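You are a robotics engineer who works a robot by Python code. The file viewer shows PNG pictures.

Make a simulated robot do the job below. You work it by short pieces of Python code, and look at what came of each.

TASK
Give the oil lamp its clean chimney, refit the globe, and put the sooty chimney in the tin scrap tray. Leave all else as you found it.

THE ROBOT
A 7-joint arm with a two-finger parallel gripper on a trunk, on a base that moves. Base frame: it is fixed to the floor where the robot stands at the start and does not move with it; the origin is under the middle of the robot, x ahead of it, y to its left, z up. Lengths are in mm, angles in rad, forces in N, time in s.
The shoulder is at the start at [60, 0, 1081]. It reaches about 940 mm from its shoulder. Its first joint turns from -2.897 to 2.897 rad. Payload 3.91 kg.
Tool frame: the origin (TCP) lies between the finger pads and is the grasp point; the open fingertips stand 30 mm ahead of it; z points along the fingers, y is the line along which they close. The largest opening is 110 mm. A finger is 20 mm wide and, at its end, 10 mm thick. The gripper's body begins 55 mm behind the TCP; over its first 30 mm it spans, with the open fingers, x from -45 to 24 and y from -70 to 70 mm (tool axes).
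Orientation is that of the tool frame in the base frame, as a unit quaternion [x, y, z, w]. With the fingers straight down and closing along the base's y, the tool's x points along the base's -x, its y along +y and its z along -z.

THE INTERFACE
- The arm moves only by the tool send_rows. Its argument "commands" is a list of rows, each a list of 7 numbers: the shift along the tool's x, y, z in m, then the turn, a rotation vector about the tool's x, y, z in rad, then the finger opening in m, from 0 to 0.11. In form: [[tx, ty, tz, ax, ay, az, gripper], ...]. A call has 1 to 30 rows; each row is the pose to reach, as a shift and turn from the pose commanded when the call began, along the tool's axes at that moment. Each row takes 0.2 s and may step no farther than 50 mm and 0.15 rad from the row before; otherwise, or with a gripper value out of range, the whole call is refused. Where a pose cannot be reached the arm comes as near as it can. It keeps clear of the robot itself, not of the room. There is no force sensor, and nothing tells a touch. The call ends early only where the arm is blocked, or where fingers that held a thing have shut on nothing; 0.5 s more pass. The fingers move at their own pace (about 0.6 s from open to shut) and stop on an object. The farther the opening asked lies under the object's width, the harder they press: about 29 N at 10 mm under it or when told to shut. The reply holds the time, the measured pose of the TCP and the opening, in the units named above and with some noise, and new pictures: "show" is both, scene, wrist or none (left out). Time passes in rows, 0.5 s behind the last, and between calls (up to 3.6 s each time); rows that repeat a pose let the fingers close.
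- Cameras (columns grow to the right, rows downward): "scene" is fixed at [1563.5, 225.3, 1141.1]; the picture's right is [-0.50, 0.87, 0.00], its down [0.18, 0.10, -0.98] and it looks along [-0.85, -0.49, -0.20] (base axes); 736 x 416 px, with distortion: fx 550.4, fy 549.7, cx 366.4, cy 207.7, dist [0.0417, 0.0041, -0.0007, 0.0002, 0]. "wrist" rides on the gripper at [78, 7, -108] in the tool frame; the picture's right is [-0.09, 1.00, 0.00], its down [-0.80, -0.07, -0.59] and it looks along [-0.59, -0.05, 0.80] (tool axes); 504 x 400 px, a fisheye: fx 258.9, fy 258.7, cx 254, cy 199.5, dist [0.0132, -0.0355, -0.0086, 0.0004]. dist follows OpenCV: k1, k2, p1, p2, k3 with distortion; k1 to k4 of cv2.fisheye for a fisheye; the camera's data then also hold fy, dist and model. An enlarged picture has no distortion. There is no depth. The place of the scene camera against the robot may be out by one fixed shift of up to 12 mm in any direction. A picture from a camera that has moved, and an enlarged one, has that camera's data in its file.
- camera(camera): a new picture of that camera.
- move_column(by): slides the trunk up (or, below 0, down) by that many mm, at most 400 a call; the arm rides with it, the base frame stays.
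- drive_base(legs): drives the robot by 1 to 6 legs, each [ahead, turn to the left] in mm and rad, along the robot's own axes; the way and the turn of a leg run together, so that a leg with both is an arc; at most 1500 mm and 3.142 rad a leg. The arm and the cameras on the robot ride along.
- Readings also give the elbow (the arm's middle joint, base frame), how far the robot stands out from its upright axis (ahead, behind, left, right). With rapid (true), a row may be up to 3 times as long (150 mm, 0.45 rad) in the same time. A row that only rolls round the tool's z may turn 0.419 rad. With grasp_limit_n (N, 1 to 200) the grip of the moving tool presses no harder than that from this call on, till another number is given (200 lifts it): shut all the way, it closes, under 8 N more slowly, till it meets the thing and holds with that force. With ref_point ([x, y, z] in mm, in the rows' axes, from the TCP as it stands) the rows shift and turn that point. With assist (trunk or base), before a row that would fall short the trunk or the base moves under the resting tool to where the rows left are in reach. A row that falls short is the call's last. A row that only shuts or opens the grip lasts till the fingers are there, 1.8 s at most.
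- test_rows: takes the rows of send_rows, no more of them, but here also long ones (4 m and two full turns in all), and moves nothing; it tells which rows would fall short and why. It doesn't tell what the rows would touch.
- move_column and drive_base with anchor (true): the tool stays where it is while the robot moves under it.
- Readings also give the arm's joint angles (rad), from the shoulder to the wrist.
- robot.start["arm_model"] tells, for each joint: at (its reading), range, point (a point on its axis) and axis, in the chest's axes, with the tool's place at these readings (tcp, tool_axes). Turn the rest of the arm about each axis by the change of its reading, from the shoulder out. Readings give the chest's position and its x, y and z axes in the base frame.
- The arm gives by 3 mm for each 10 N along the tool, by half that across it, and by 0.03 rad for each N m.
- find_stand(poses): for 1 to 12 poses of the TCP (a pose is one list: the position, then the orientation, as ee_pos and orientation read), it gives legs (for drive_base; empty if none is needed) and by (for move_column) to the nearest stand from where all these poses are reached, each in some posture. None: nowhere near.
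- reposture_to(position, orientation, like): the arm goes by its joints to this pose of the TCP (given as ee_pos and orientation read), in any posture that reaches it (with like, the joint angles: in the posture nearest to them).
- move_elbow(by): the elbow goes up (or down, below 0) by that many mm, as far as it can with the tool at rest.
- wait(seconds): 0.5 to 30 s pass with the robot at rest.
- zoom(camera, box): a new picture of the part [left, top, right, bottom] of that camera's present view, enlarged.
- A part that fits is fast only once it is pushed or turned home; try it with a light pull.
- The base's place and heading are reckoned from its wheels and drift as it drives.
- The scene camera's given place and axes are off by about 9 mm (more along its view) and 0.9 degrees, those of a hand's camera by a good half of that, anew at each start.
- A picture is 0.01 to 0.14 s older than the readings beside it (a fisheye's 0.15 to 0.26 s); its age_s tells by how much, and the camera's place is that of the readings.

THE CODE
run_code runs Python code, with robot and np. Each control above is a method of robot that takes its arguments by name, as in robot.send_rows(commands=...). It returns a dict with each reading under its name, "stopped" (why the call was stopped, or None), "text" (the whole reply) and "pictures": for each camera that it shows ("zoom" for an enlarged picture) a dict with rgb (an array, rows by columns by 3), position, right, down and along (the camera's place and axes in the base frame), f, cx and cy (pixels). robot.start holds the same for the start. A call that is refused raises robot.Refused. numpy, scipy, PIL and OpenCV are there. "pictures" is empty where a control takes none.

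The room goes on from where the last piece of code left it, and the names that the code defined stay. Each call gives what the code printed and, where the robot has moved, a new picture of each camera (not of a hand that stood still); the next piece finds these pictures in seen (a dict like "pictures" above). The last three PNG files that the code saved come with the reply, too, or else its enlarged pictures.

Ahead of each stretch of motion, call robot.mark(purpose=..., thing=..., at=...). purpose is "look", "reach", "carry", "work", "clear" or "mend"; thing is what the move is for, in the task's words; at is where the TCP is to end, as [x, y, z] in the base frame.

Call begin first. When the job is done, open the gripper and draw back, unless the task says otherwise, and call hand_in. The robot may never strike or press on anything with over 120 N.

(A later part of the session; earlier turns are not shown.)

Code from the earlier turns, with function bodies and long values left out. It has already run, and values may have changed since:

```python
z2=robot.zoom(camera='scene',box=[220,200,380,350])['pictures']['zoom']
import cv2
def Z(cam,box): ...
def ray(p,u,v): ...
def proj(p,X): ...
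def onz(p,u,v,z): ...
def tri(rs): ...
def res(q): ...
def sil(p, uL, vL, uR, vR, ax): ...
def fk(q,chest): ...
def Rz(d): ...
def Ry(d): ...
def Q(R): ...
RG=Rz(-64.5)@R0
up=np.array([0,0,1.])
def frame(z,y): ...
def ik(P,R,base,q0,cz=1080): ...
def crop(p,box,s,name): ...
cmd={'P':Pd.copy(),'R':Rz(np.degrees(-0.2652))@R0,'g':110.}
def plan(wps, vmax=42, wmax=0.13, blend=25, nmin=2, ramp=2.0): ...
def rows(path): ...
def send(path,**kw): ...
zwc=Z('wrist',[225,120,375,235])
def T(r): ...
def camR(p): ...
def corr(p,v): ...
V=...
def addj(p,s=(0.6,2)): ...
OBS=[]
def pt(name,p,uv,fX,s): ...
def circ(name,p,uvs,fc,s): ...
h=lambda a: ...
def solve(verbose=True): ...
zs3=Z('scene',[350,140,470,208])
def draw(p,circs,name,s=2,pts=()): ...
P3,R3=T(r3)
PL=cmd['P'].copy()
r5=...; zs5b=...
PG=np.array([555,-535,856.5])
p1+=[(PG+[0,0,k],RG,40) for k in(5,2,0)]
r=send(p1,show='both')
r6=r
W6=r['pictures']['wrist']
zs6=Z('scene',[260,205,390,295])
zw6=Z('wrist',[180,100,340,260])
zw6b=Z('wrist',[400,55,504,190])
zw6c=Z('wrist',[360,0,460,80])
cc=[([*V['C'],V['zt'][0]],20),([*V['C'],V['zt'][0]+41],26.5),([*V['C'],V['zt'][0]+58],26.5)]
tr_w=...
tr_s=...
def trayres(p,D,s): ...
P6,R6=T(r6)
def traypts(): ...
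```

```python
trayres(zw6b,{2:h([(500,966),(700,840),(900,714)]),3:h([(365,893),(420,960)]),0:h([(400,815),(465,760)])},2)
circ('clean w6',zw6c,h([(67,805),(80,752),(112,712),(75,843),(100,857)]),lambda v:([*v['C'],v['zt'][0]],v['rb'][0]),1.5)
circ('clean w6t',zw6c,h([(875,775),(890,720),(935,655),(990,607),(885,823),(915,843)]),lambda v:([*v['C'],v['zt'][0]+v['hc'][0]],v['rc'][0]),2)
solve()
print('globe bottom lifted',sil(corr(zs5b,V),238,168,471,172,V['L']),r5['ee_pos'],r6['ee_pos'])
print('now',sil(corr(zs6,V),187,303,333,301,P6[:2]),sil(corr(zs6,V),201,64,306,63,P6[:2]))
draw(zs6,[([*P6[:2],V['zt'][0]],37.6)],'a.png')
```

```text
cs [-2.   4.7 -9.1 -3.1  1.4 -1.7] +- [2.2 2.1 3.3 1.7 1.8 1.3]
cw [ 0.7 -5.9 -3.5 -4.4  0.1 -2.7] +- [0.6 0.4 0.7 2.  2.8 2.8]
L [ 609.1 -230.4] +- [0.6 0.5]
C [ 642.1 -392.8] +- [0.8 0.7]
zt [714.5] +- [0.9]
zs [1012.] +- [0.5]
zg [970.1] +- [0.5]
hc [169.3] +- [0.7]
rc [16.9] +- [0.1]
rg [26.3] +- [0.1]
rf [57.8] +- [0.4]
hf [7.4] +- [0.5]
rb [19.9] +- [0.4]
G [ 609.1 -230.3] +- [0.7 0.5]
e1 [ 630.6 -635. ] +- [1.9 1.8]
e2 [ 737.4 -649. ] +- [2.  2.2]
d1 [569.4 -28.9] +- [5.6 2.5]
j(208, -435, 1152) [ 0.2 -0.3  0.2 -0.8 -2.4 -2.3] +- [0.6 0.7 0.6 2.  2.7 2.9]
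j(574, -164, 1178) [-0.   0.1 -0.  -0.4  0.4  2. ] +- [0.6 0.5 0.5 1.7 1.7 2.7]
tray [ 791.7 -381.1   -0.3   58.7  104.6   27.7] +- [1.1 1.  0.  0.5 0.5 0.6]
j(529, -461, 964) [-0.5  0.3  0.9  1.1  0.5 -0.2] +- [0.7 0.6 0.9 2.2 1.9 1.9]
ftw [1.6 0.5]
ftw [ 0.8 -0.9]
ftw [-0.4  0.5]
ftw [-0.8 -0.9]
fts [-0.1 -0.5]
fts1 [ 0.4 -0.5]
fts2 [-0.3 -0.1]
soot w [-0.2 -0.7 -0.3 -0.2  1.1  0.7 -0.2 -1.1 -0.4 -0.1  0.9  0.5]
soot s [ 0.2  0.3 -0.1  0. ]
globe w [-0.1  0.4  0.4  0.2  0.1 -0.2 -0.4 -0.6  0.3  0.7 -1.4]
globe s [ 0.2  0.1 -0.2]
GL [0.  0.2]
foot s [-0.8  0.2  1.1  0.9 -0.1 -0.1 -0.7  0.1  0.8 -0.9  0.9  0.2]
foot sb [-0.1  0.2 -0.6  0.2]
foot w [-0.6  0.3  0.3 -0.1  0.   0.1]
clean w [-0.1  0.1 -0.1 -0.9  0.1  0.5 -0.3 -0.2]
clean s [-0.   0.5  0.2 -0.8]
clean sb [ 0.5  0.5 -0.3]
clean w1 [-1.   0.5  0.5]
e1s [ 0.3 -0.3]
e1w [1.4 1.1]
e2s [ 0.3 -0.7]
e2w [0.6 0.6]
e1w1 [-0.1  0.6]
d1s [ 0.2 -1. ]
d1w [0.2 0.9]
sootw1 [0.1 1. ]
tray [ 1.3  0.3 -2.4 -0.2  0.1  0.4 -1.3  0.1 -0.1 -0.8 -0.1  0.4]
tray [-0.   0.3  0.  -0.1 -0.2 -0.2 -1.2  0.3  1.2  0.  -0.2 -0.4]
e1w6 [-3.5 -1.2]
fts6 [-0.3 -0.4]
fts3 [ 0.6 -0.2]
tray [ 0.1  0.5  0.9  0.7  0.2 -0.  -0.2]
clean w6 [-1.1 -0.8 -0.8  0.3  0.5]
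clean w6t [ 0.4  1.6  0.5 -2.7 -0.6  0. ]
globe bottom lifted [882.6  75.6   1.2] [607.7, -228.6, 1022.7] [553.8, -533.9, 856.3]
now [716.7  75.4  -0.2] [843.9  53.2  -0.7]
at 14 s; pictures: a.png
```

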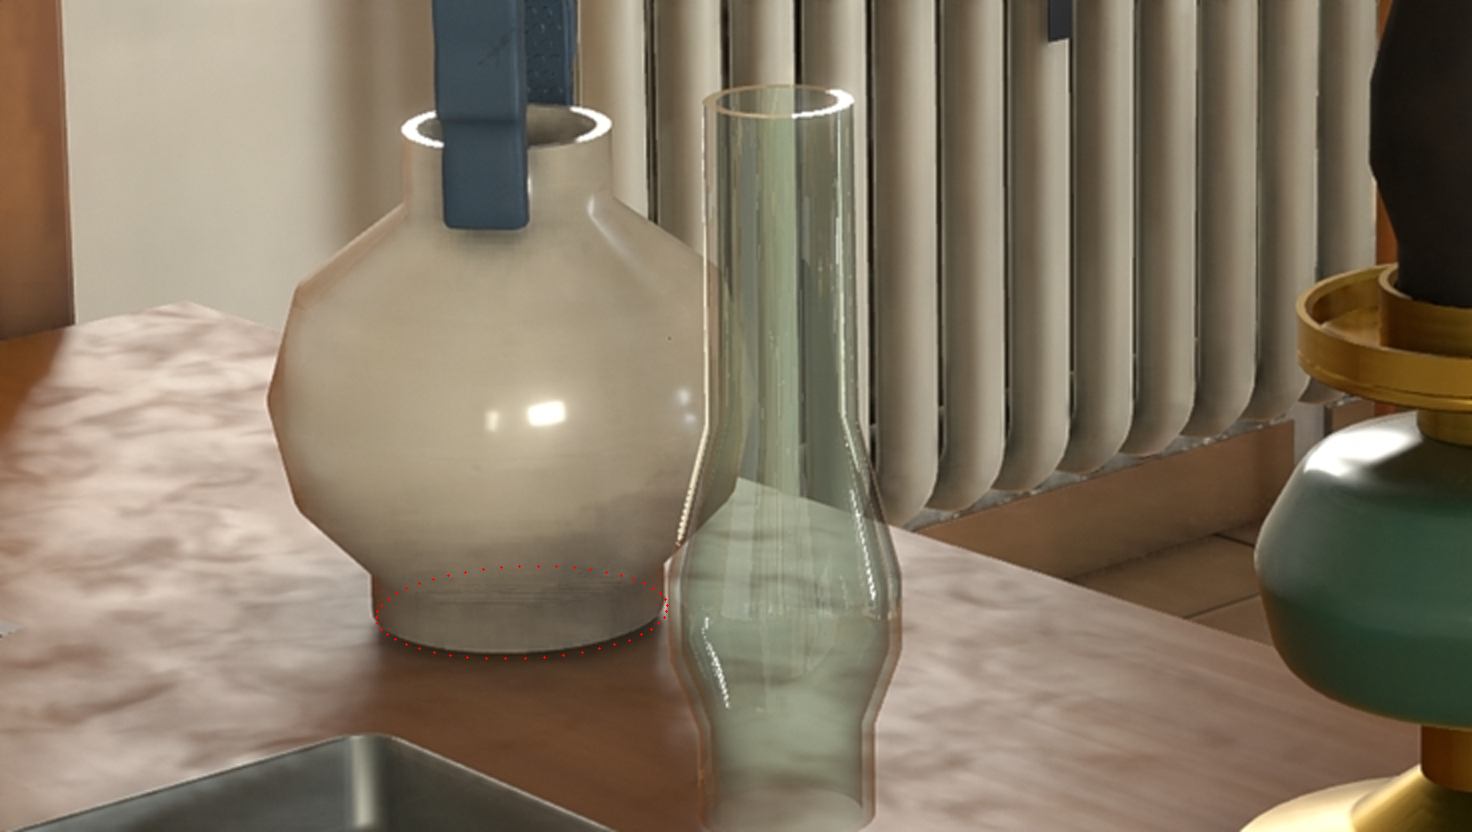

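```python
PG=np.array([555,-535,853.7])
r=send([(PG+[0,0,1.2],RG,40),(PG,RG,40)]);r7=r
zs7=Z('scene',[260,205,390,295]);zw7=Z('wrist',[180,100,340,260])
def shift(a,b,box):
    g=lambda p:cv2.cvtColor(np.ascontiguousarray(p['rgb']),cv2.COLOR_RGB2GRAY).astype(np.float32)
    A,B=g(a),g(b);x0,y0,x1,y1=box;m=min(14,x0,y0,A.shape[1]-x1,A.shape[0]-y1)
    Rm=cv2.matchTemplate(B[y0-m:y1+m,x0-m:x1+m],A[y0:y1,x0:x1],cv2.TM_CCOEFF_NORMED);j,i=np.unravel_index(Rm.argmax(),Rm.shape)
    sp=lambda l,c,r_:(l-r_)/(2*(l-2*c+r_))
    try: return np.round([i-m+sp(*Rm[j,i-1:i+2]),j-m+sp(*Rm[j-1:j+2,i]),Rm.max()],2)
    except Exception: return [i-m,j-m,Rm.max()]
print('finger',shift(zs6,zs7,(215,90,270,125)),'globe',shift(zs6,zs7,(270,48,310,80)),'ref',shift(zs6,zs7,(345,35,435,65)))
```

```text
t 14.9 cmd [ 555.  -535.   853.7] meas-cmd [ 0.  -0.5  1.9] rot [-0.001  0.003 -0.001] gap 52.5 q [0.808, 0.887, 0.089, 1.52, -0.105, 0.744, 0.188]
finger [-0.91  3.67  0.99] globe [-0.95  3.67  0.97] ref [ 0.02 -0.    1.  ]
at 15 s; pictures: scene, wrist, 056_zoom.png, 057_zoom.png
```

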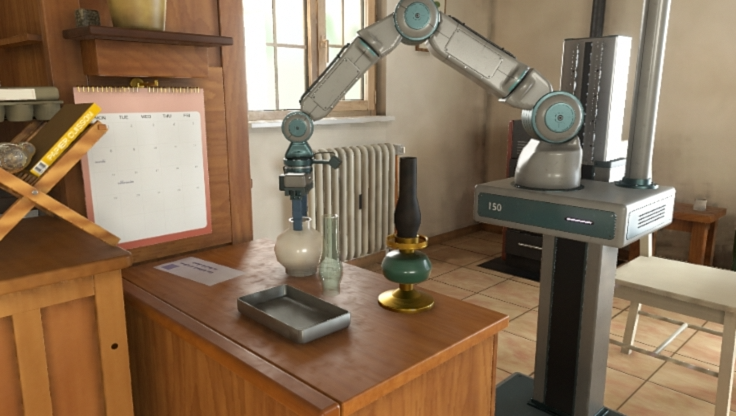

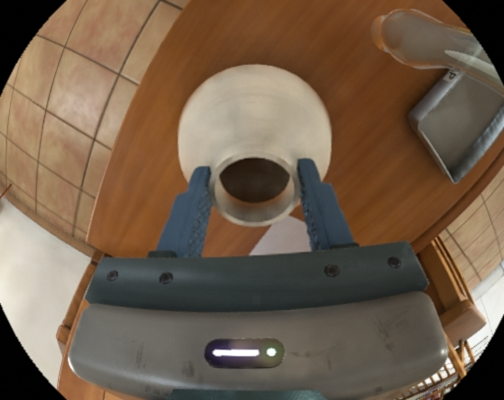

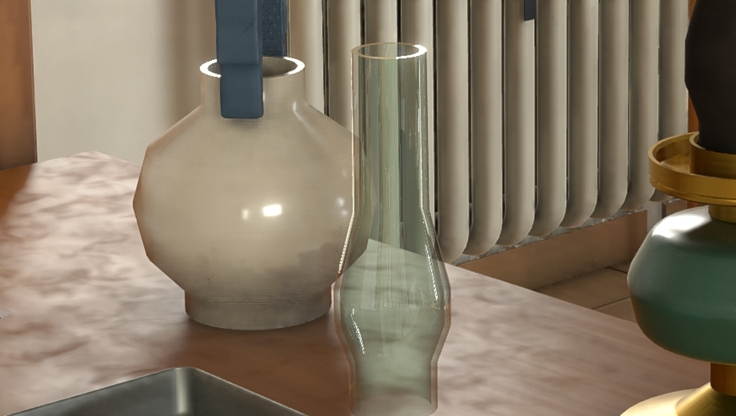

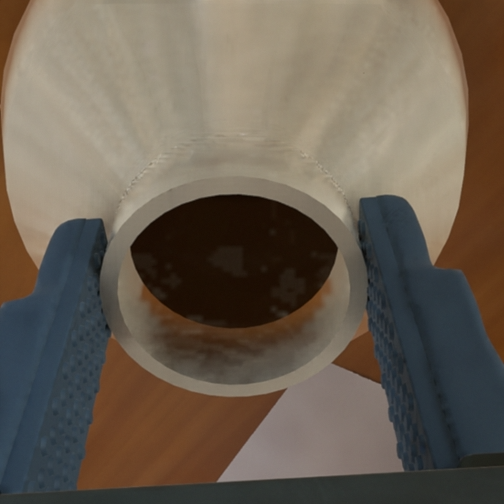

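```python
zt=714.6;Lx=np.array([609.0,-230.6]);Cx=V['C'].copy();Gx=np.array([554.5,-534.7])
chim=np.array([(0,20.1),(20,20.2),(41,26.6),(58,26.6),(95,17.6),(169.3,16.9)])
glob=np.array([(0,37.7),(12,37.7),(30,56.5),(57,62.7),(86,54.6),(108,26.3),(127.5,26.3)])
lamp=np.array([(0,58),(8,58),(35,15),(50,46),(78,51),(100,42),(123,42),(137,42),(143,25),(190,15)])
def dist(X,c,z0,prof):
    hh=np.linspace(0,prof[-1,0],80);rr=np.interp(hh,*prof.T)
    rho=np.linalg.norm(X[:,:2]-c,axis=1)
    return np.sqrt(np.maximum(rho[:,None]-rr,0)**2+(X[:,2,None]-z0-hh)**2).min()
def boxp(x,y,z,n=5):
    return np.array(np.meshgrid(np.linspace(*x,n),np.linspace(*y,n),np.linspace(*z,n))).reshape(3,-1).T
def hand(g):
    return np.r_[boxp((-10,10),(g/2,g/2+10),(-55,30),7),boxp((-10,10),(-g/2-10,-g/2),(-55,30),7),boxp((-45,24),(-70,70),(-105,-55),7),boxp((55,100),(-15,30),(-135,-90)),boxp((-45,45),(-45,45),(-240,-105))]
def clear(path,objs,held=None,gmin=0):
    for p,R,g in path:
        H=hand(max(g,gmin))
        if held is not None:H=np.r_[H,held]
        X=p+H@R.T
        print(p.round(0),round(g),{k:round(dist(X,*o)) for k,o in objs.items()},'zmin',round(X[:,2].min(),1))
a_=V['tray'][2];uu=np.array([np.cos(a_),np.sin(a_),0]);e=np.array([-np.sin(a_),np.cos(a_),0])
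def tilt(d): return frame(np.sin(np.radians(d))*e-np.cos(np.radians(d))*up,uu)
Rs=tilt(60);XS=np.array([*Lx,962.5]);PS=XS-18*Rs[:,2]
cmd['g']=70
p2=plan([(PG+[0,0,50],RG,70),(PS-65*Rs[:,2],Rs,66),(PS,Rs,54)],blend=30,wmax=0.14)
cmd['g']=40
clear(p2,{'globe':(Gx,zt,glob),'clean':(Cx,zt,chim),'soot':(Lx,842.7,chim)})
print(robot.test_rows(commands=rows(p2))['text'])
```

```text
[ 555. -535.  864.] 70 {'globe': 8, 'clean': 87, 'soot': 194} zmin 834.0
[ 555. -533.  893.] 70 {'globe': 22, 'clean': 102, 'soot': 195} zmin 862.9
[ 558. -515.  912.] 70 {'globe': 38, 'clean': 87, 'soot': 182} zmin 880.1
[ 561. -489.  923.] 69 {'globe': 49, 'clean': 64, 'soot': 166} zmin 889.1
[ 565. -464.  934.] 69 {'globe': 70, 'clean': 48, 'soot': 156} zmin 898.8
[ 569. -438.  945.] 68 {'globe': 98, 'clean': 44, 'soot': 150} zmin 909.4
[ 572. -413.  956.] 68 {'globe': 129, 'clean': 46, 'soot': 134} zmin 920.7
[ 576. -387.  967.] 67 {'globe': 148, 'clean': 58, 'soot': 113} zmin 933.0
[ 579. -361.  978.] 67 {'globe': 162, 'clean': 74, 'soot': 89} zmin 945.9
[ 583. -336.  989.] 67 {'globe': 179, 'clean': 94, 'soot': 66} zmin 959.7
[ 587. -310.  999.] 66 {'globe': 195, 'clean': 108, 'soot': 44} zmin 973.4
[ 594. -280.  992.] 62 {'globe': 200, 'clean': 97, 'soot': 20} zmin 968.2
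[ 602. -254.  977.] 56 {'globe': 200, 'clean': 88, 'soot': 11} zmin 953.0
[ 604. -246.  971.] 54 {'globe': 200, 'clean': 88, 'soot': 10} zmin 947.8
every row is in reach
at 15 s; pictures: scene, wrist
```

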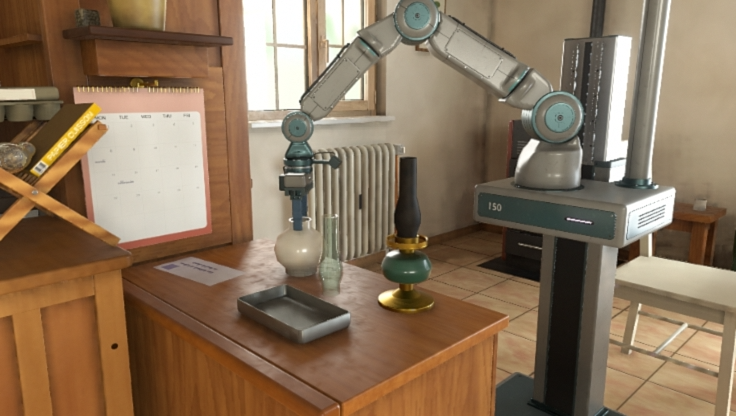

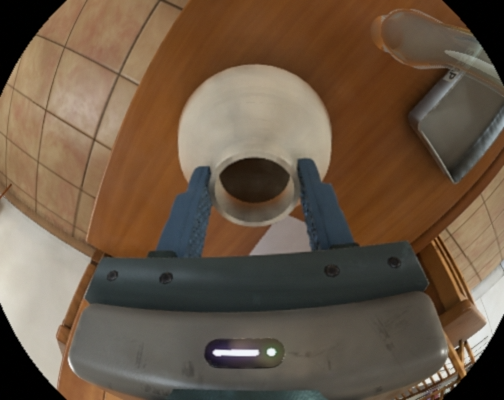

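```python
robot.mark(purpose='clear',thing='globe',at=[float(x) for x in PG])
r=send([(PG,RG,70)],show='wrist');r8=r
zw8=Z('wrist',[180,100,340,260]);zs8=Z('scene',[260,205,390,295])
print('globe moved',shift(zs7,zs8,(270,52,310,84)))
robot.mark(purpose='reach',thing='sooty chimney',at=[float(x) for x in PS])
p2=plan([(PG+[0,0,62],RG,70),(PS-65*Rs[:,2],Rs,66),(PS,Rs,54)],blend=30,wmax=0.135,ramp=2.6)
r=send(p2,show='both');r9=r;P9,R9=T(r9)
zs9=Z('scene',[340,140,470,260]);zw9=Z('wrist',[170,90,350,270])
cc=[([*Lx,1012],16.9),([*Lx,962.5],17.3),([*Lx,856],24.4)]
draw(zs9,cc,'a.png');draw(zw9,cc,'b.png',pts=[P9+R9@[0,y,18] for y in(-27,0,27)])
```

```text
t 15.5 cmd [ 555.  -535.   853.7] meas-cmd [-1.1 -0.7  0.7] rot [-0.001  0.003 -0.001] gap 69.4 q [0.808, 0.888, 0.089, 1.518, -0.105, 0.742, 0.188]
globe moved [0.23 0.15 0.96]
t 18.8 cmd [ 604.437 -245.506  971.5  ] meas-cmd [ 1.263  2.106 -0.1  ] rot [-0.003  0.001 -0.001] gap 55.2 q [0.864, 0.7, 0.311, 1.92, 0.684, 1.278, 0.581]
at 19 s; pictures: scene, wrist, a.png, b.png
```

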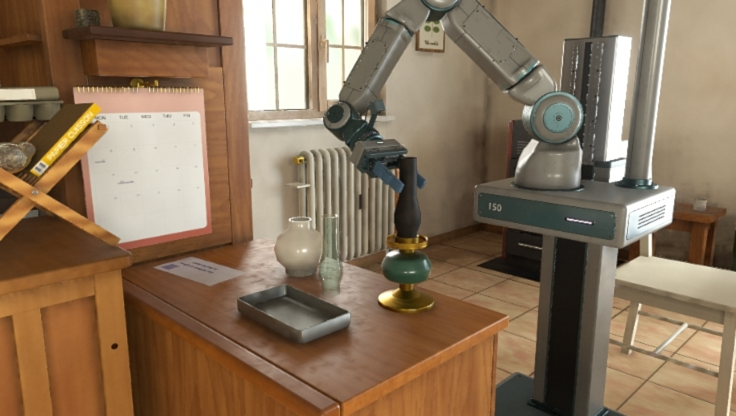

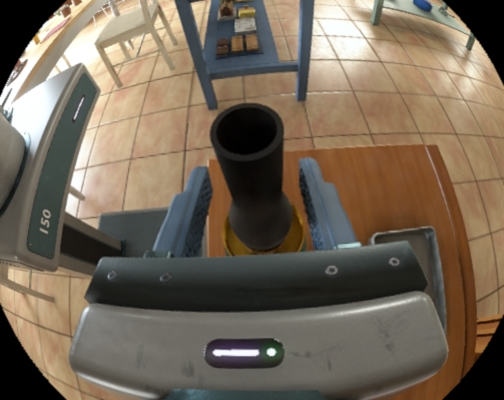

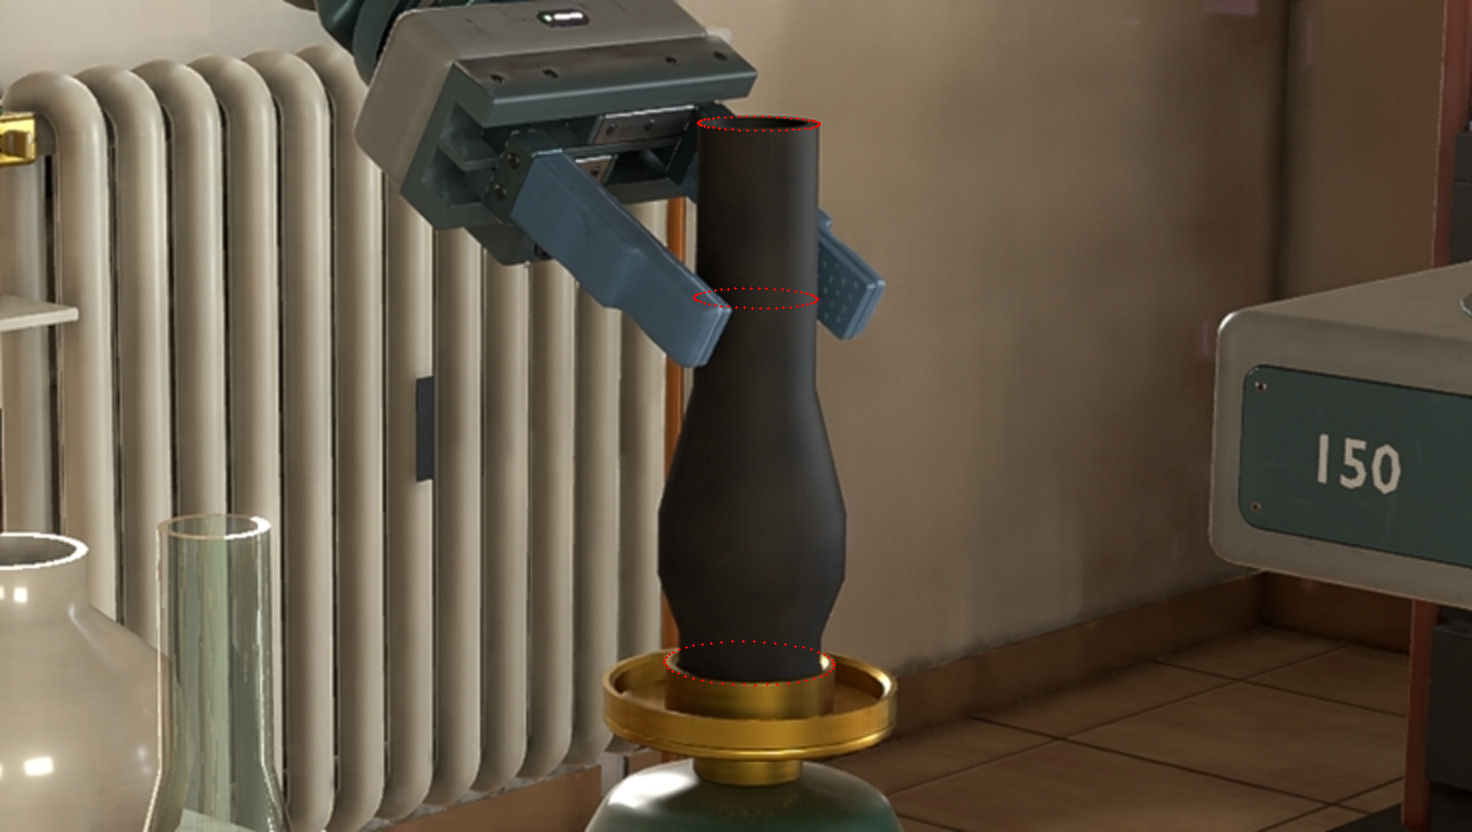

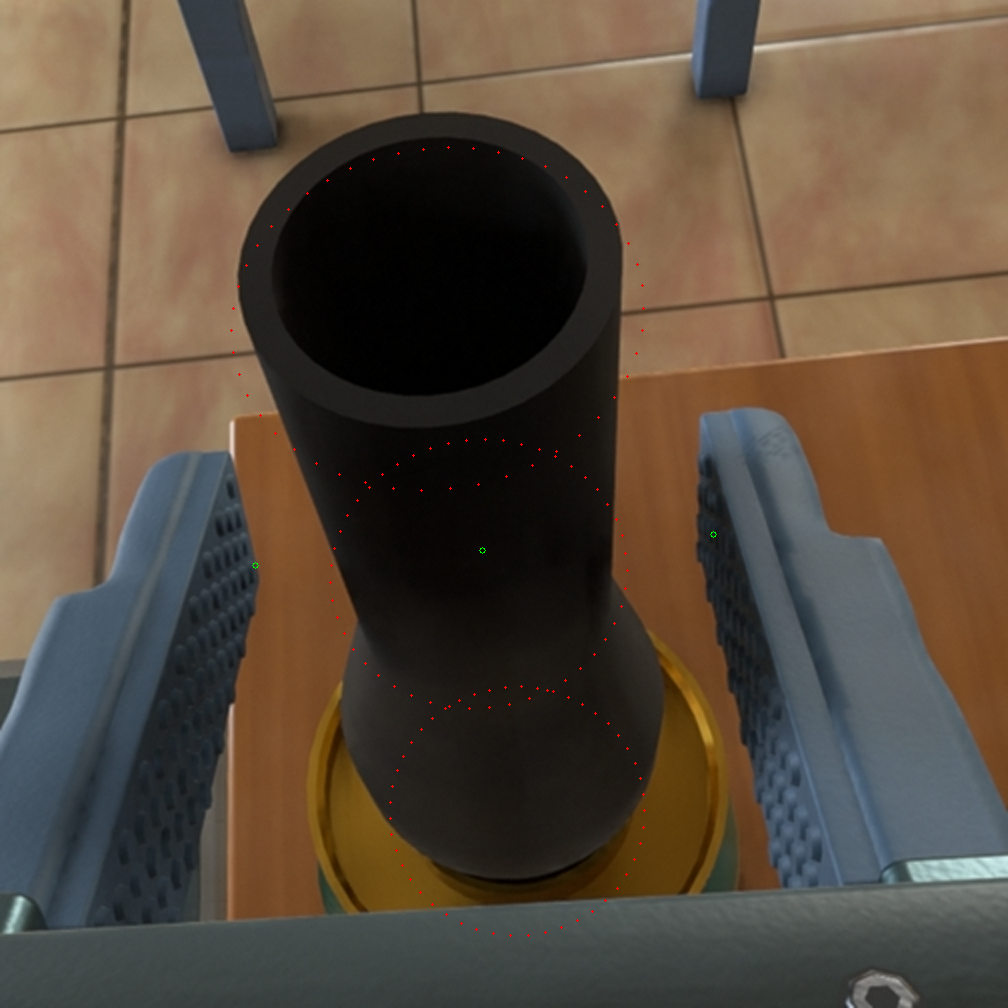

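```python
zs9b=Z('scene',[340,140,470,260]);zw9b=Z('wrist',[170,90,350,270])
print(zw9['position'],zw9b['position'],zw9['age_s'],zw9b['age_s'])
draw(zs9b,cc,'a.png',pts=[P9+R9@[x,y,30] for x in(-10,10) for y in(-27.5,37.5)]);draw(zw9b,cc,'b.png',pts=[P9+R9@[0,y,18] for y in(-27,0,27)])
```

```text
[ 593.8 -298.9 1094. ] [ 593.8 -298.9 1094. ] 0.252 0.252
at 19 s; pictures: a.png, b.png
```

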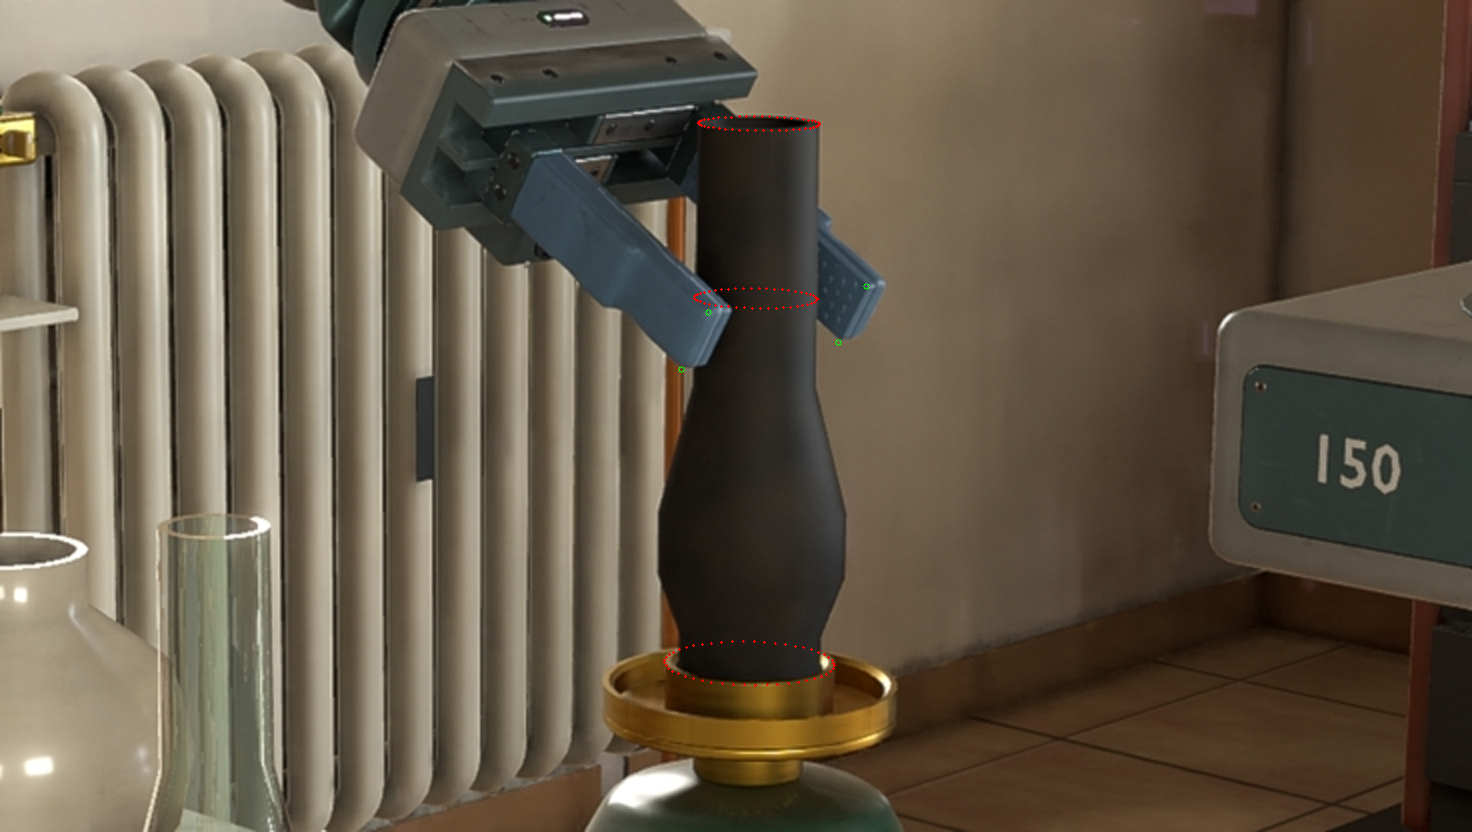

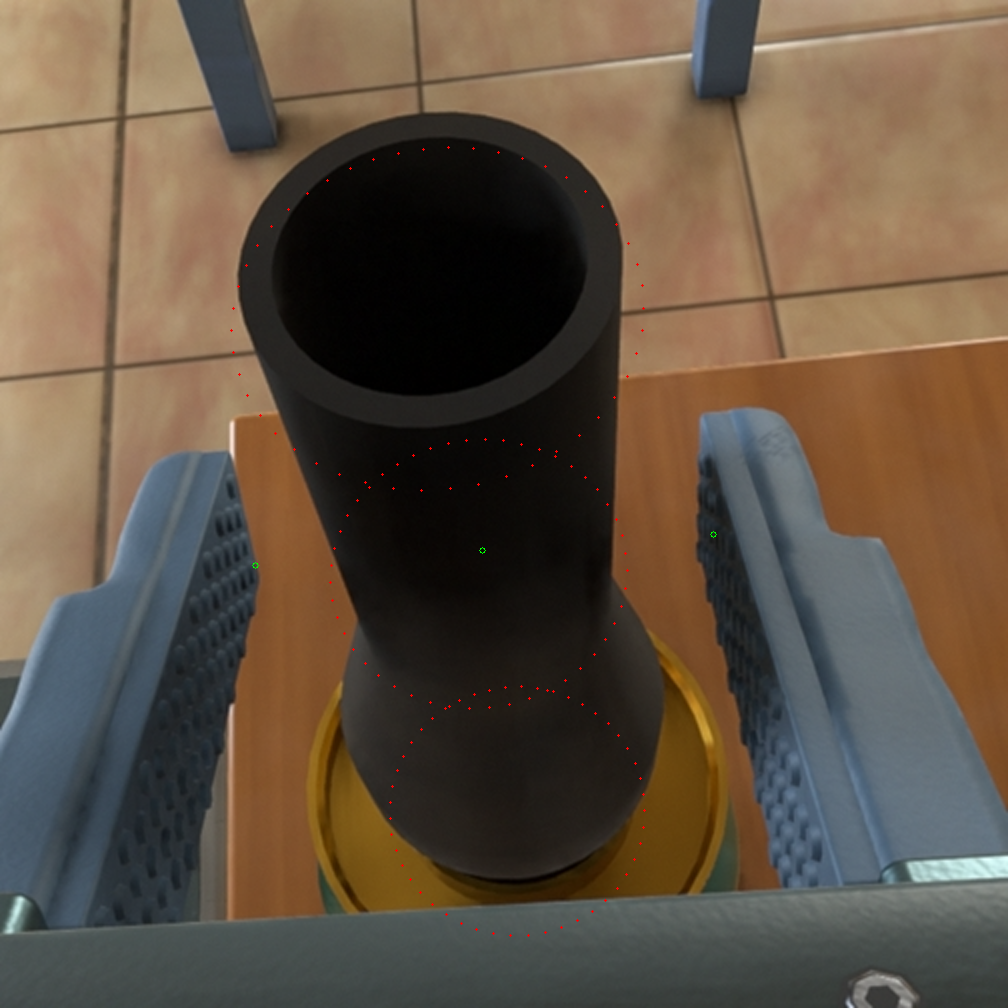

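```python
print(len(p2))
r=send([(PS,Rs,22)],grasp_limit_n=20,show='both');r10=r
zw10=Z('wrist',[170,90,350,270]);draw(zw10,cc,'a.png')
if 30<r['finger_gap']<38:
    robot.mark(purpose='carry',thing='sooty chimney',at=[805,-338,753])
    r=send(plan([(PS+[0,0,65],Rs,22)],vmax=20,ramp=2.5),show='both');r11=r
    zs11=Z('scene',[340,115,470,320]);zw11=Z('wrist',[170,90,350,270]);zs11b=Z('scene',[350,195,470,263])
    crop(zw11,(0,0,504,504),2,'b.png');draw(zs11b,[([*Lx,856],24.4)],'c.png')
```

```text
15
t 20.0 cmd [ 604.437 -245.506  971.5  ] meas-cmd [1.363 1.906 0.   ] rot [-0.004 -0.     0.   ] gap 33.6 q [0.864, 0.7, 0.311, 1.92, 0.684, 1.278, 0.581]
t 21.5 cmd [ 604.437 -245.506 1036.5  ] meas-cmd [ 2.663  1.306 -0.3  ] rot [-0.004  0.002  0.001] gap 33.4 q [0.869, 0.572, 0.321, 1.901, 0.7, 1.389, 0.668]
at 22 s; pictures: scene, wrist, a.png, b.png, c.png
```

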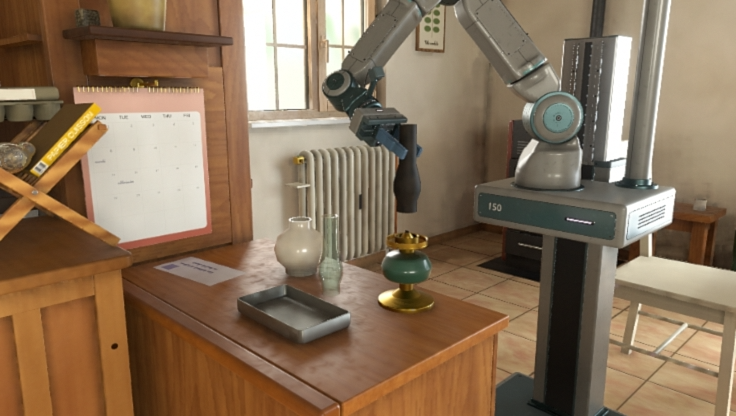

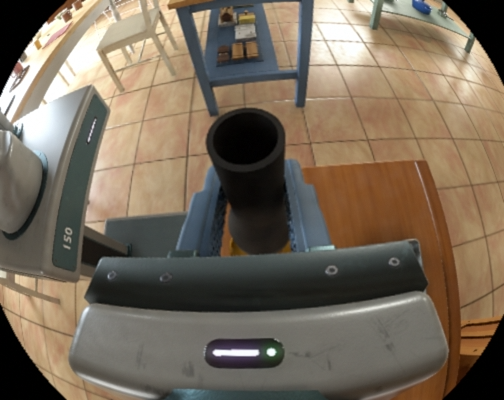

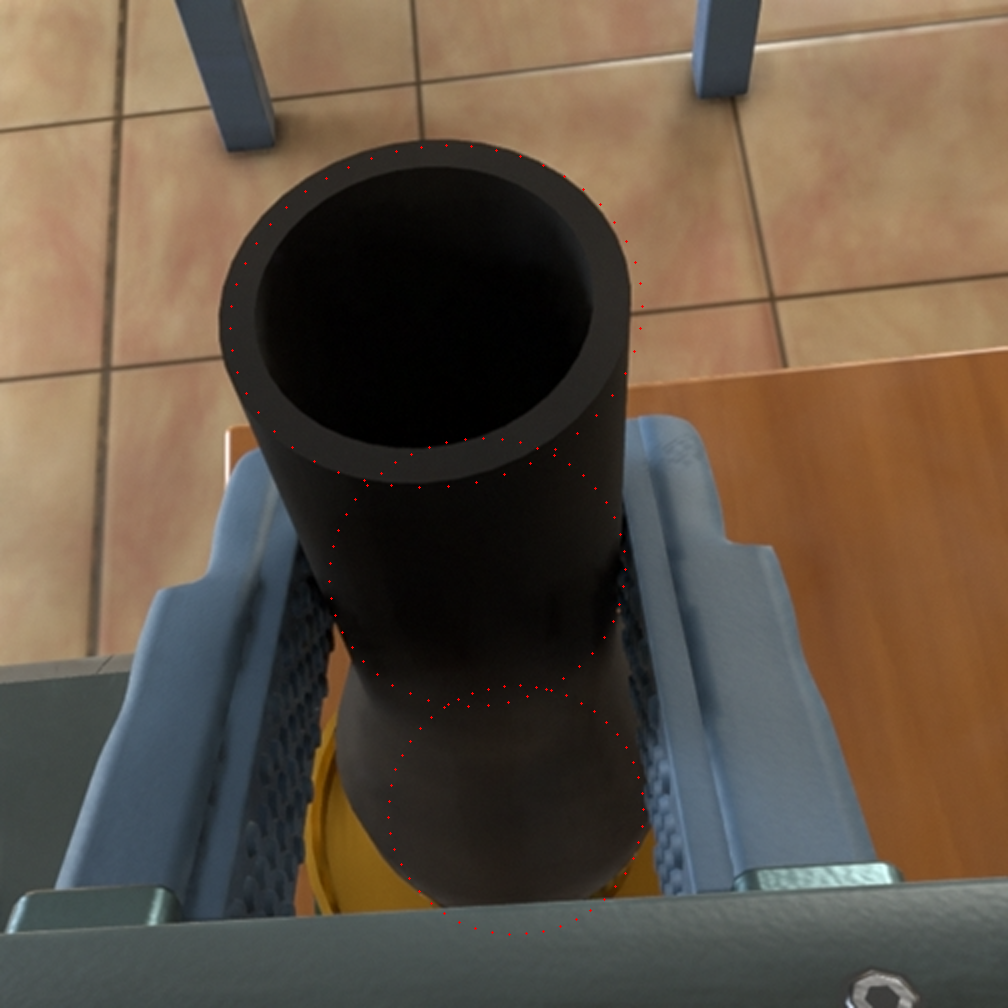

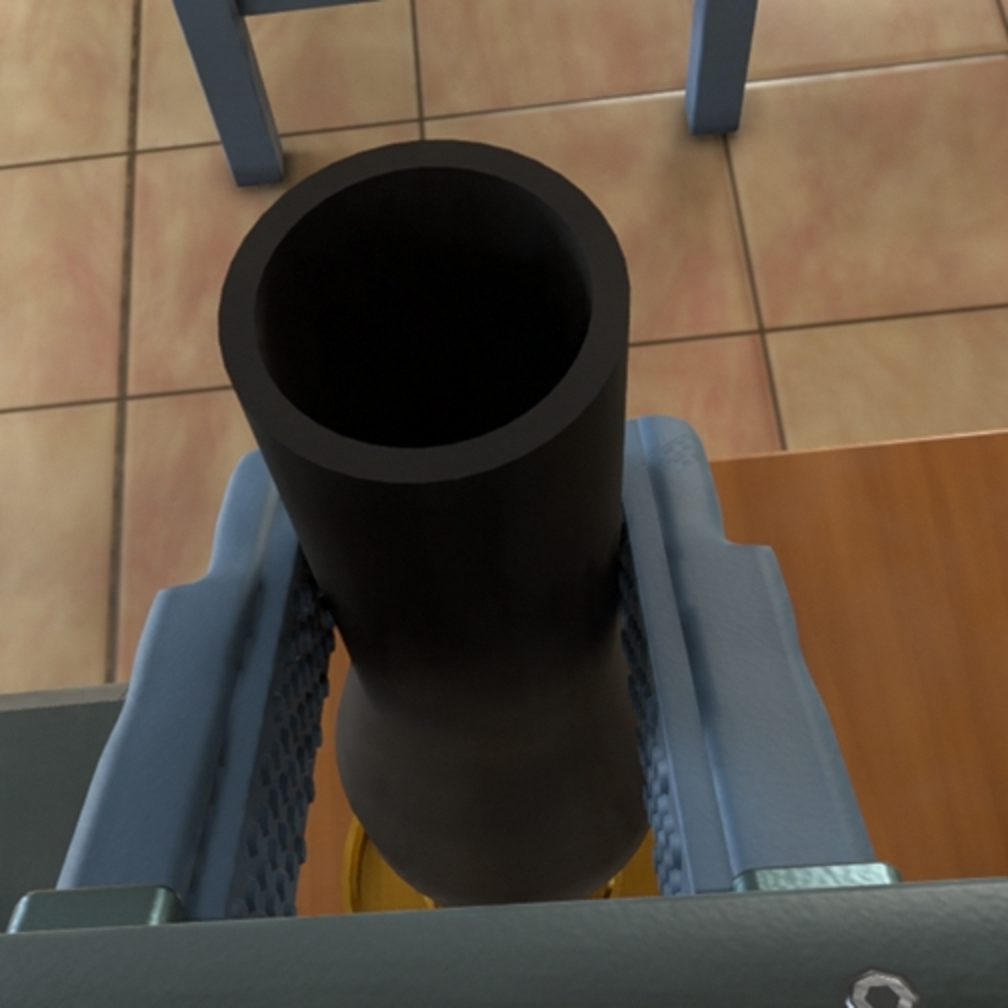

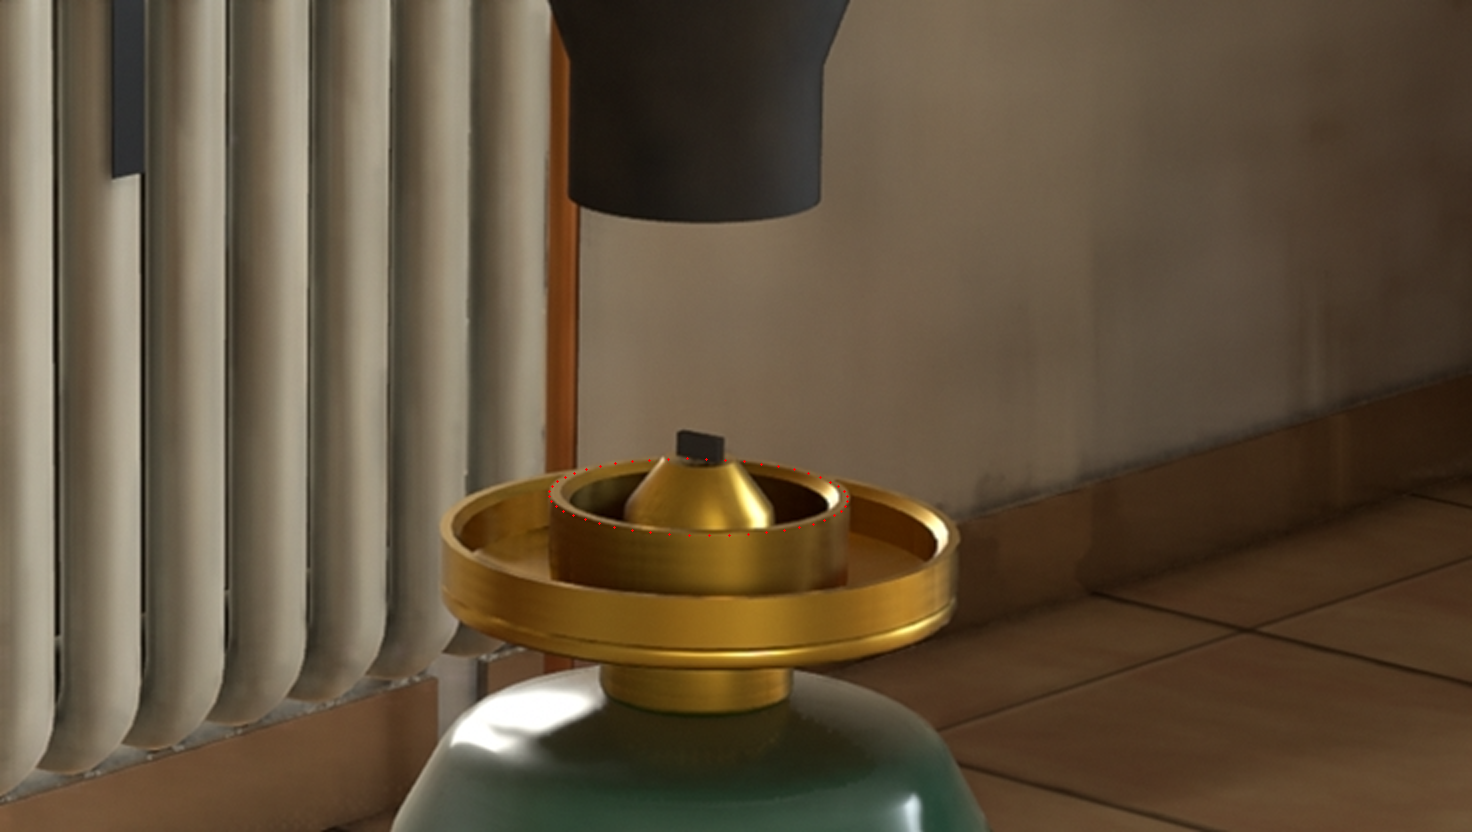

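```python
def revolve(prof,c,z0):
    hh=np.unique(np.r_[prof[:,0],np.linspace(0,prof[-1,0],8)]);rr=np.interp(hh,*prof.T);th=np.linspace(0,2*np.pi,48,endpoint=False)
    return np.array([[c[0]+r_*np.cos(t),c[1]+r_*np.sin(t),z0+h_] for h_,r_ in zip(hh,rr) for t in th])
print(sil(corr(zs11b,V),284,98.5,410,100,Lx))
held=(revolve(chim,Lx,843.3)-PS)@Rs
Rl=tilt(-35);XT=np.array([*V['tray'][:2],738.5])+35*e;PT=XT-18*Rl[:,2];print(PT)
p3=plan([(PT+[-45,12,215],tilt(10),22),(PT+[0,0,70],Rl,22),(PT+[0,0,9],Rl,22)],blend=40,wmax=0.125,vmax=36)
p3+=[(PT+[0,0,k],Rl,22) for k in(4.5,1.5,0)]
clear(p3,{'globe':(Gx,zt,glob),'clean':(Cx,zt,chim),'lamp':(Lx,zt,lamp)},held,34)
print(robot.test_rows(commands=rows(p3))['text'])
X=PT+hand(52)@Rl.T;Xl=np.c_[(X[:,:2]-V['tray'][:2])@uu[:2],(X[:,:2]-V['tray'][:2])@e[:2],X[:,2]]
lowp=Xl[Xl[:,2]<755];print('hand below 755',lowp.min(0),lowp.max(0))
X=PT+held@Rl.T;Xl=np.c_[(X[:,:2]-V['tray'][:2])@uu[:2],(X[:,:2]-V['tray'][:2])@e[:2],X[:,2]];print(Xl.min(0),Xl.max(0))
```

```text
[905.9  40.7  -1.4]
[ 804.986 -337.76   753.245]
[ 610. -248. 1034.] 22 {'globe': 252, 'clean': 123, 'lamp': 0} zmin 904.8
[ 627. -257. 1027.] 22 {'globe': 234, 'clean': 101, 'lamp': 0} zmin 895.1
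[ 649. -268. 1017.] 22 {'globe': 213, 'clean': 73, 'lamp': 25} zmin 884.0
[ 671. -280. 1007.] 22 {'globe': 196, 'clean': 49, 'lamp': 43} zmin 874.9
[ 693. -291.  997.] 22 {'globe': 183, 'clean': 33, 'lamp': 69} zmin 867.8
[ 716. -303.  988.] 22 {'globe': 174, 'clean': 28, 'lamp': 91} zmin 862.8
[ 738. -314.  978.] 22 {'globe': 169, 'clean': 37, 'lamp': 114} zmin 859.7
[ 757. -324.  965.] 22 {'globe': 166, 'clean': 53, 'lamp': 133} zmin 855.6
[ 767. -328.  945.] 22 {'globe': 160, 'clean': 63, 'lamp': 131} zmin 845.6
[ 774. -330.  922.] 22 {'globe': 154, 'clean': 69, 'lamp': 125} zmin 834.5
[ 781. -331.  899.] 22 {'globe': 151, 'clean': 74, 'lamp': 118} zmin 824.6
[ 789. -333.  876.] 22 {'globe': 149, 'clean': 80, 'lamp': 114} zmin 815.8
[ 796. -335.  853.] 22 {'globe': 150, 'clean': 87, 'lamp': 106} zmin 804.6
[ 802. -337.  829.] 22 {'globe': 150, 'clean': 91, 'lamp': 105} zmin 789.4
[ 805. -338.  798.] 22 {'globe': 148, 'clean': 88, 'lamp': 104} zmin 761.7
[ 805. -338.  771.] 22 {'globe': 147, 'clean': 87, 'lamp': 99} zmin 735.3
[ 805. -338.  762.] 22 {'globe': 147, 'clean': 87, 'lamp': 98} zmin 726.3
[ 805. -338.  758.] 22 {'globe': 148, 'clean': 87, 'lamp': 98} zmin 721.8
[ 805. -338.  755.] 22 {'globe': 148, 'clean': 88, 'lamp': 98} zmin 718.8
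[ 805. -338.  753.] 22 {'globe': 148, 'clean': 88, 'lamp': 98} zmin 717.3
every row is in reach
hand below 755 [-36.     19.926 722.934] [ 36.     52.56  753.791]
[-26.583 -85.497 717.308] [ 26.583  86.381 771.798]
at 22 s; pictures: scene, wrist
```

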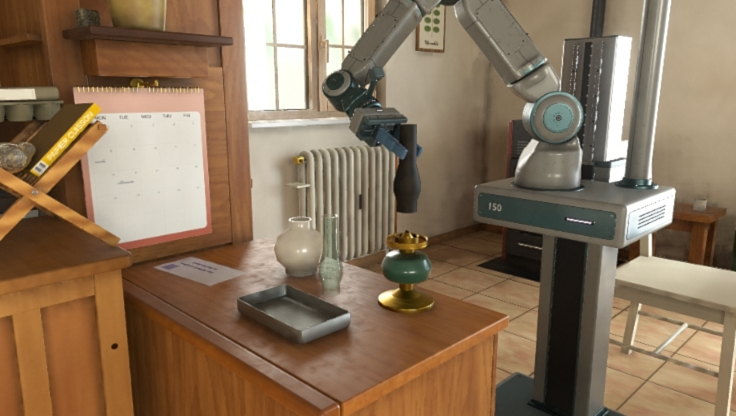

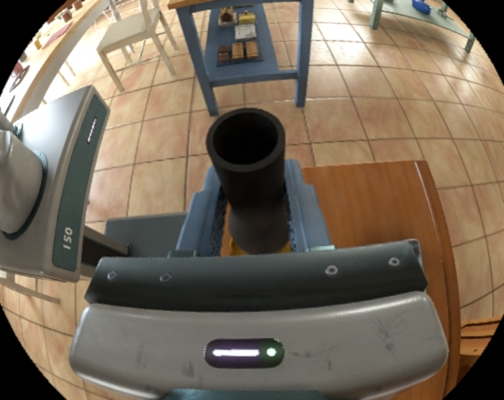

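```python
lamp[-1]=(152,6)
p3=plan([(PT+[-25,35,235],tilt(10),22),(PT+[0,0,75],Rl,22),(PT+[0,0,14],Rl,22)],blend=40,wmax=0.125,vmax=36)
p3+=[(PT+[0,0,9],Rl,22)]
clear(p3,{'clean':(Cx,zt,chim),'lamp':(Lx,zt,lamp)},held,34)
t=robot.test_rows(commands=rows(p3))['text'];print(t)
assert t.startswith('every')
r=send(p3,show='both');r12=r;P12,R12=T(r12);print(r['elbow'])
zs12=Z('scene',[225,255,385,350]);zw12=Z('wrist',[170,90,350,270])
print('in hand',shift(zw11,zw12,(125,75,305,235)))
draw(zs12,[],'a.png',pts=(cmd['P']+held@Rl.T)[::4])
```

```text
[ 611. -248. 1035.] 22 {'clean': 124, 'lamp': 40} zmin 905.5
[ 630. -254. 1030.] 22 {'clean': 104, 'lamp': 33} zmin 898.0
[ 655. -262. 1023.] 22 {'clean': 81, 'lamp': 38} zmin 889.7
[ 680. -270. 1016.] 22 {'clean': 62, 'lamp': 47} zmin 883.4
[ 705. -278. 1009.] 22 {'clean': 52, 'lamp': 70} zmin 879.3
[ 730. -286. 1002.] 22 {'clean': 51, 'lamp': 98} zmin 877.1
[ 755. -295.  995.] 22 {'clean': 60, 'lamp': 120} zmin 876.8
[ 775. -302.  984.] 22 {'clean': 72, 'lamp': 140} zmin 874.5
[ 784. -308.  963.] 22 {'clean': 77, 'lamp': 146} zmin 863.2
[ 788. -314.  937.] 22 {'clean': 80, 'lamp': 139} zmin 849.7
[ 792. -319.  912.] 22 {'clean': 85, 'lamp': 137} zmin 837.4
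[ 796. -325.  887.] 22 {'clean': 87, 'lamp': 124} zmin 826.3
[ 800. -331.  861.] 22 {'clean': 91, 'lamp': 111} zmin 812.7
[ 803. -336.  835.] 22 {'clean': 94, 'lamp': 106} zmin 795.4
[ 805. -338.  803.] 22 {'clean': 89, 'lamp': 106} zmin 766.8
[ 805. -338.  776.] 22 {'clean': 87, 'lamp': 99} zmin 740.3
[ 805. -338.  767.] 22 {'clean': 87, 'lamp': 98} zmin 731.3
[ 805. -338.  762.] 22 {'clean': 87, 'lamp': 98} zmin 726.3
every row is in reach
t 25.6 cmd [ 804.986 -337.76   762.245] meas-cmd [-0.886  1.66   0.855] rot [ 0.007  0.003 -0.001] gap 33.4 q [-0.202, 1.258, -0.419, 1.25, -0.307, 0.745, 1.892]
[620.9, -82.1, 1160.9]
in hand [ 0.89 -0.93  0.77]
at 26 s; pictures: scene, wrist, a.png
```

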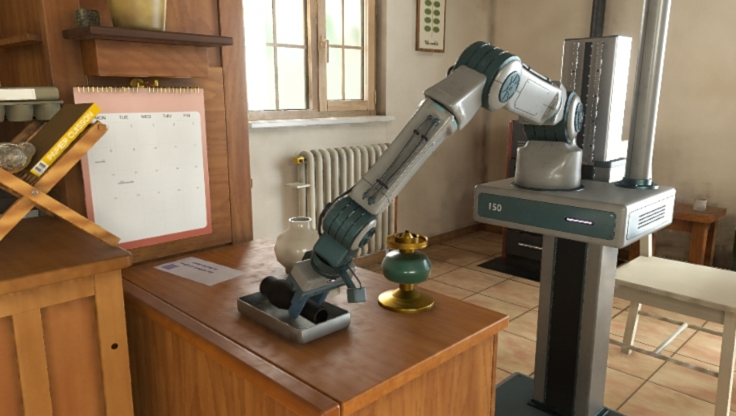

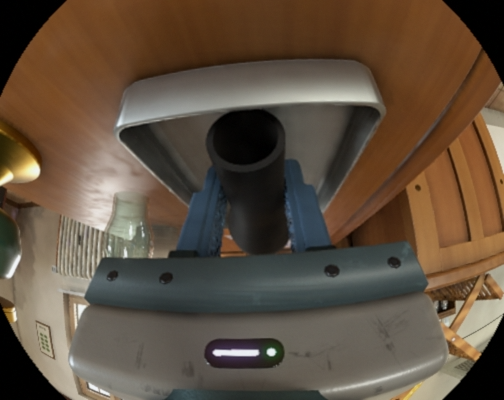

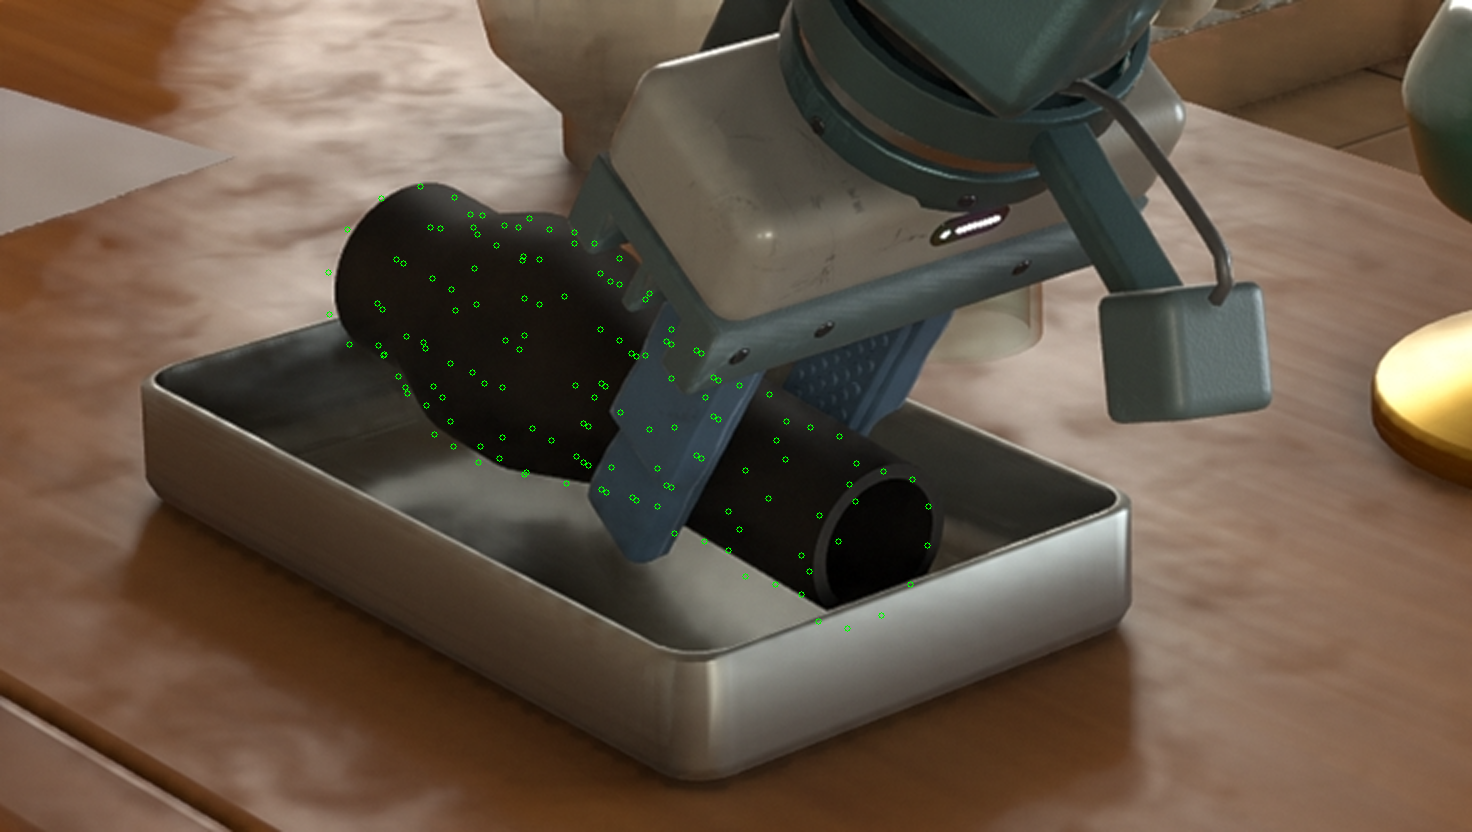

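```python
PT2=PT+[0,0,-2]
r=send([(PT2+[0,0,k],Rl,22) for k in(7,3.5,1.2,0)],show='both');r13=r
zs13=Z('scene',[225,255,385,350]);zw13=Z('wrist',[170,90,350,270])
print('in hand',shift(zw12,zw13,(125,75,305,235)))
def shift2(a,b,box,m=45):
    g=lambda p:cv2.copyMakeBorder(cv2.cvtColor(np.ascontiguousarray(p['rgb']),cv2.COLOR_RGB2GRAY).astype(np.float32),m,m,m,m,cv2.BORDER_REPLICATE)
    A,B=g(a),g(b);x0,y0,x1,y1=np.array(box)+m
    Rm=cv2.matchTemplate(B[y0-m:y1+m,x0-m:x1+m],A[y0:y1,x0:x1],cv2.TM_CCOEFF_NORMED);j,i=np.unravel_index(Rm.argmax(),Rm.shape)
    sp=lambda l,c,r_:(l-r_)/(2*(l-2*c+r_))
    return np.round([i-m+sp(*Rm[j,i-1:i+2]),j-m+sp(*Rm[j-1:j+2,i]),Rm.max()],2)
print('hand',shift2(zs12,zs13,(340,100,520,180)))
q=corr(zs13,V);X=PT2+Rl@[24,40,-70];print('free move would be',proj(q,X)-proj(q,X+[0,0,11]))
crop(zs13,(0,0,736,416),2,'a.png')
```

```text
t 26.5 cmd [ 804.986 -337.76   751.245] meas-cmd [0.114 0.96  1.855] rot [-0.005 -0.001 -0.001] gap 33.4 q [-0.204, 1.285, -0.426, 1.234, -0.307, 0.735, 1.904]
in hand [np.int64(14), np.int64(14), np.float32(0.25577074)]
hand [-1.57 23.89  0.91]
free move would be [[ 0.571 27.039]]
at 27 s; pictures: scene, wrist, a.png
```

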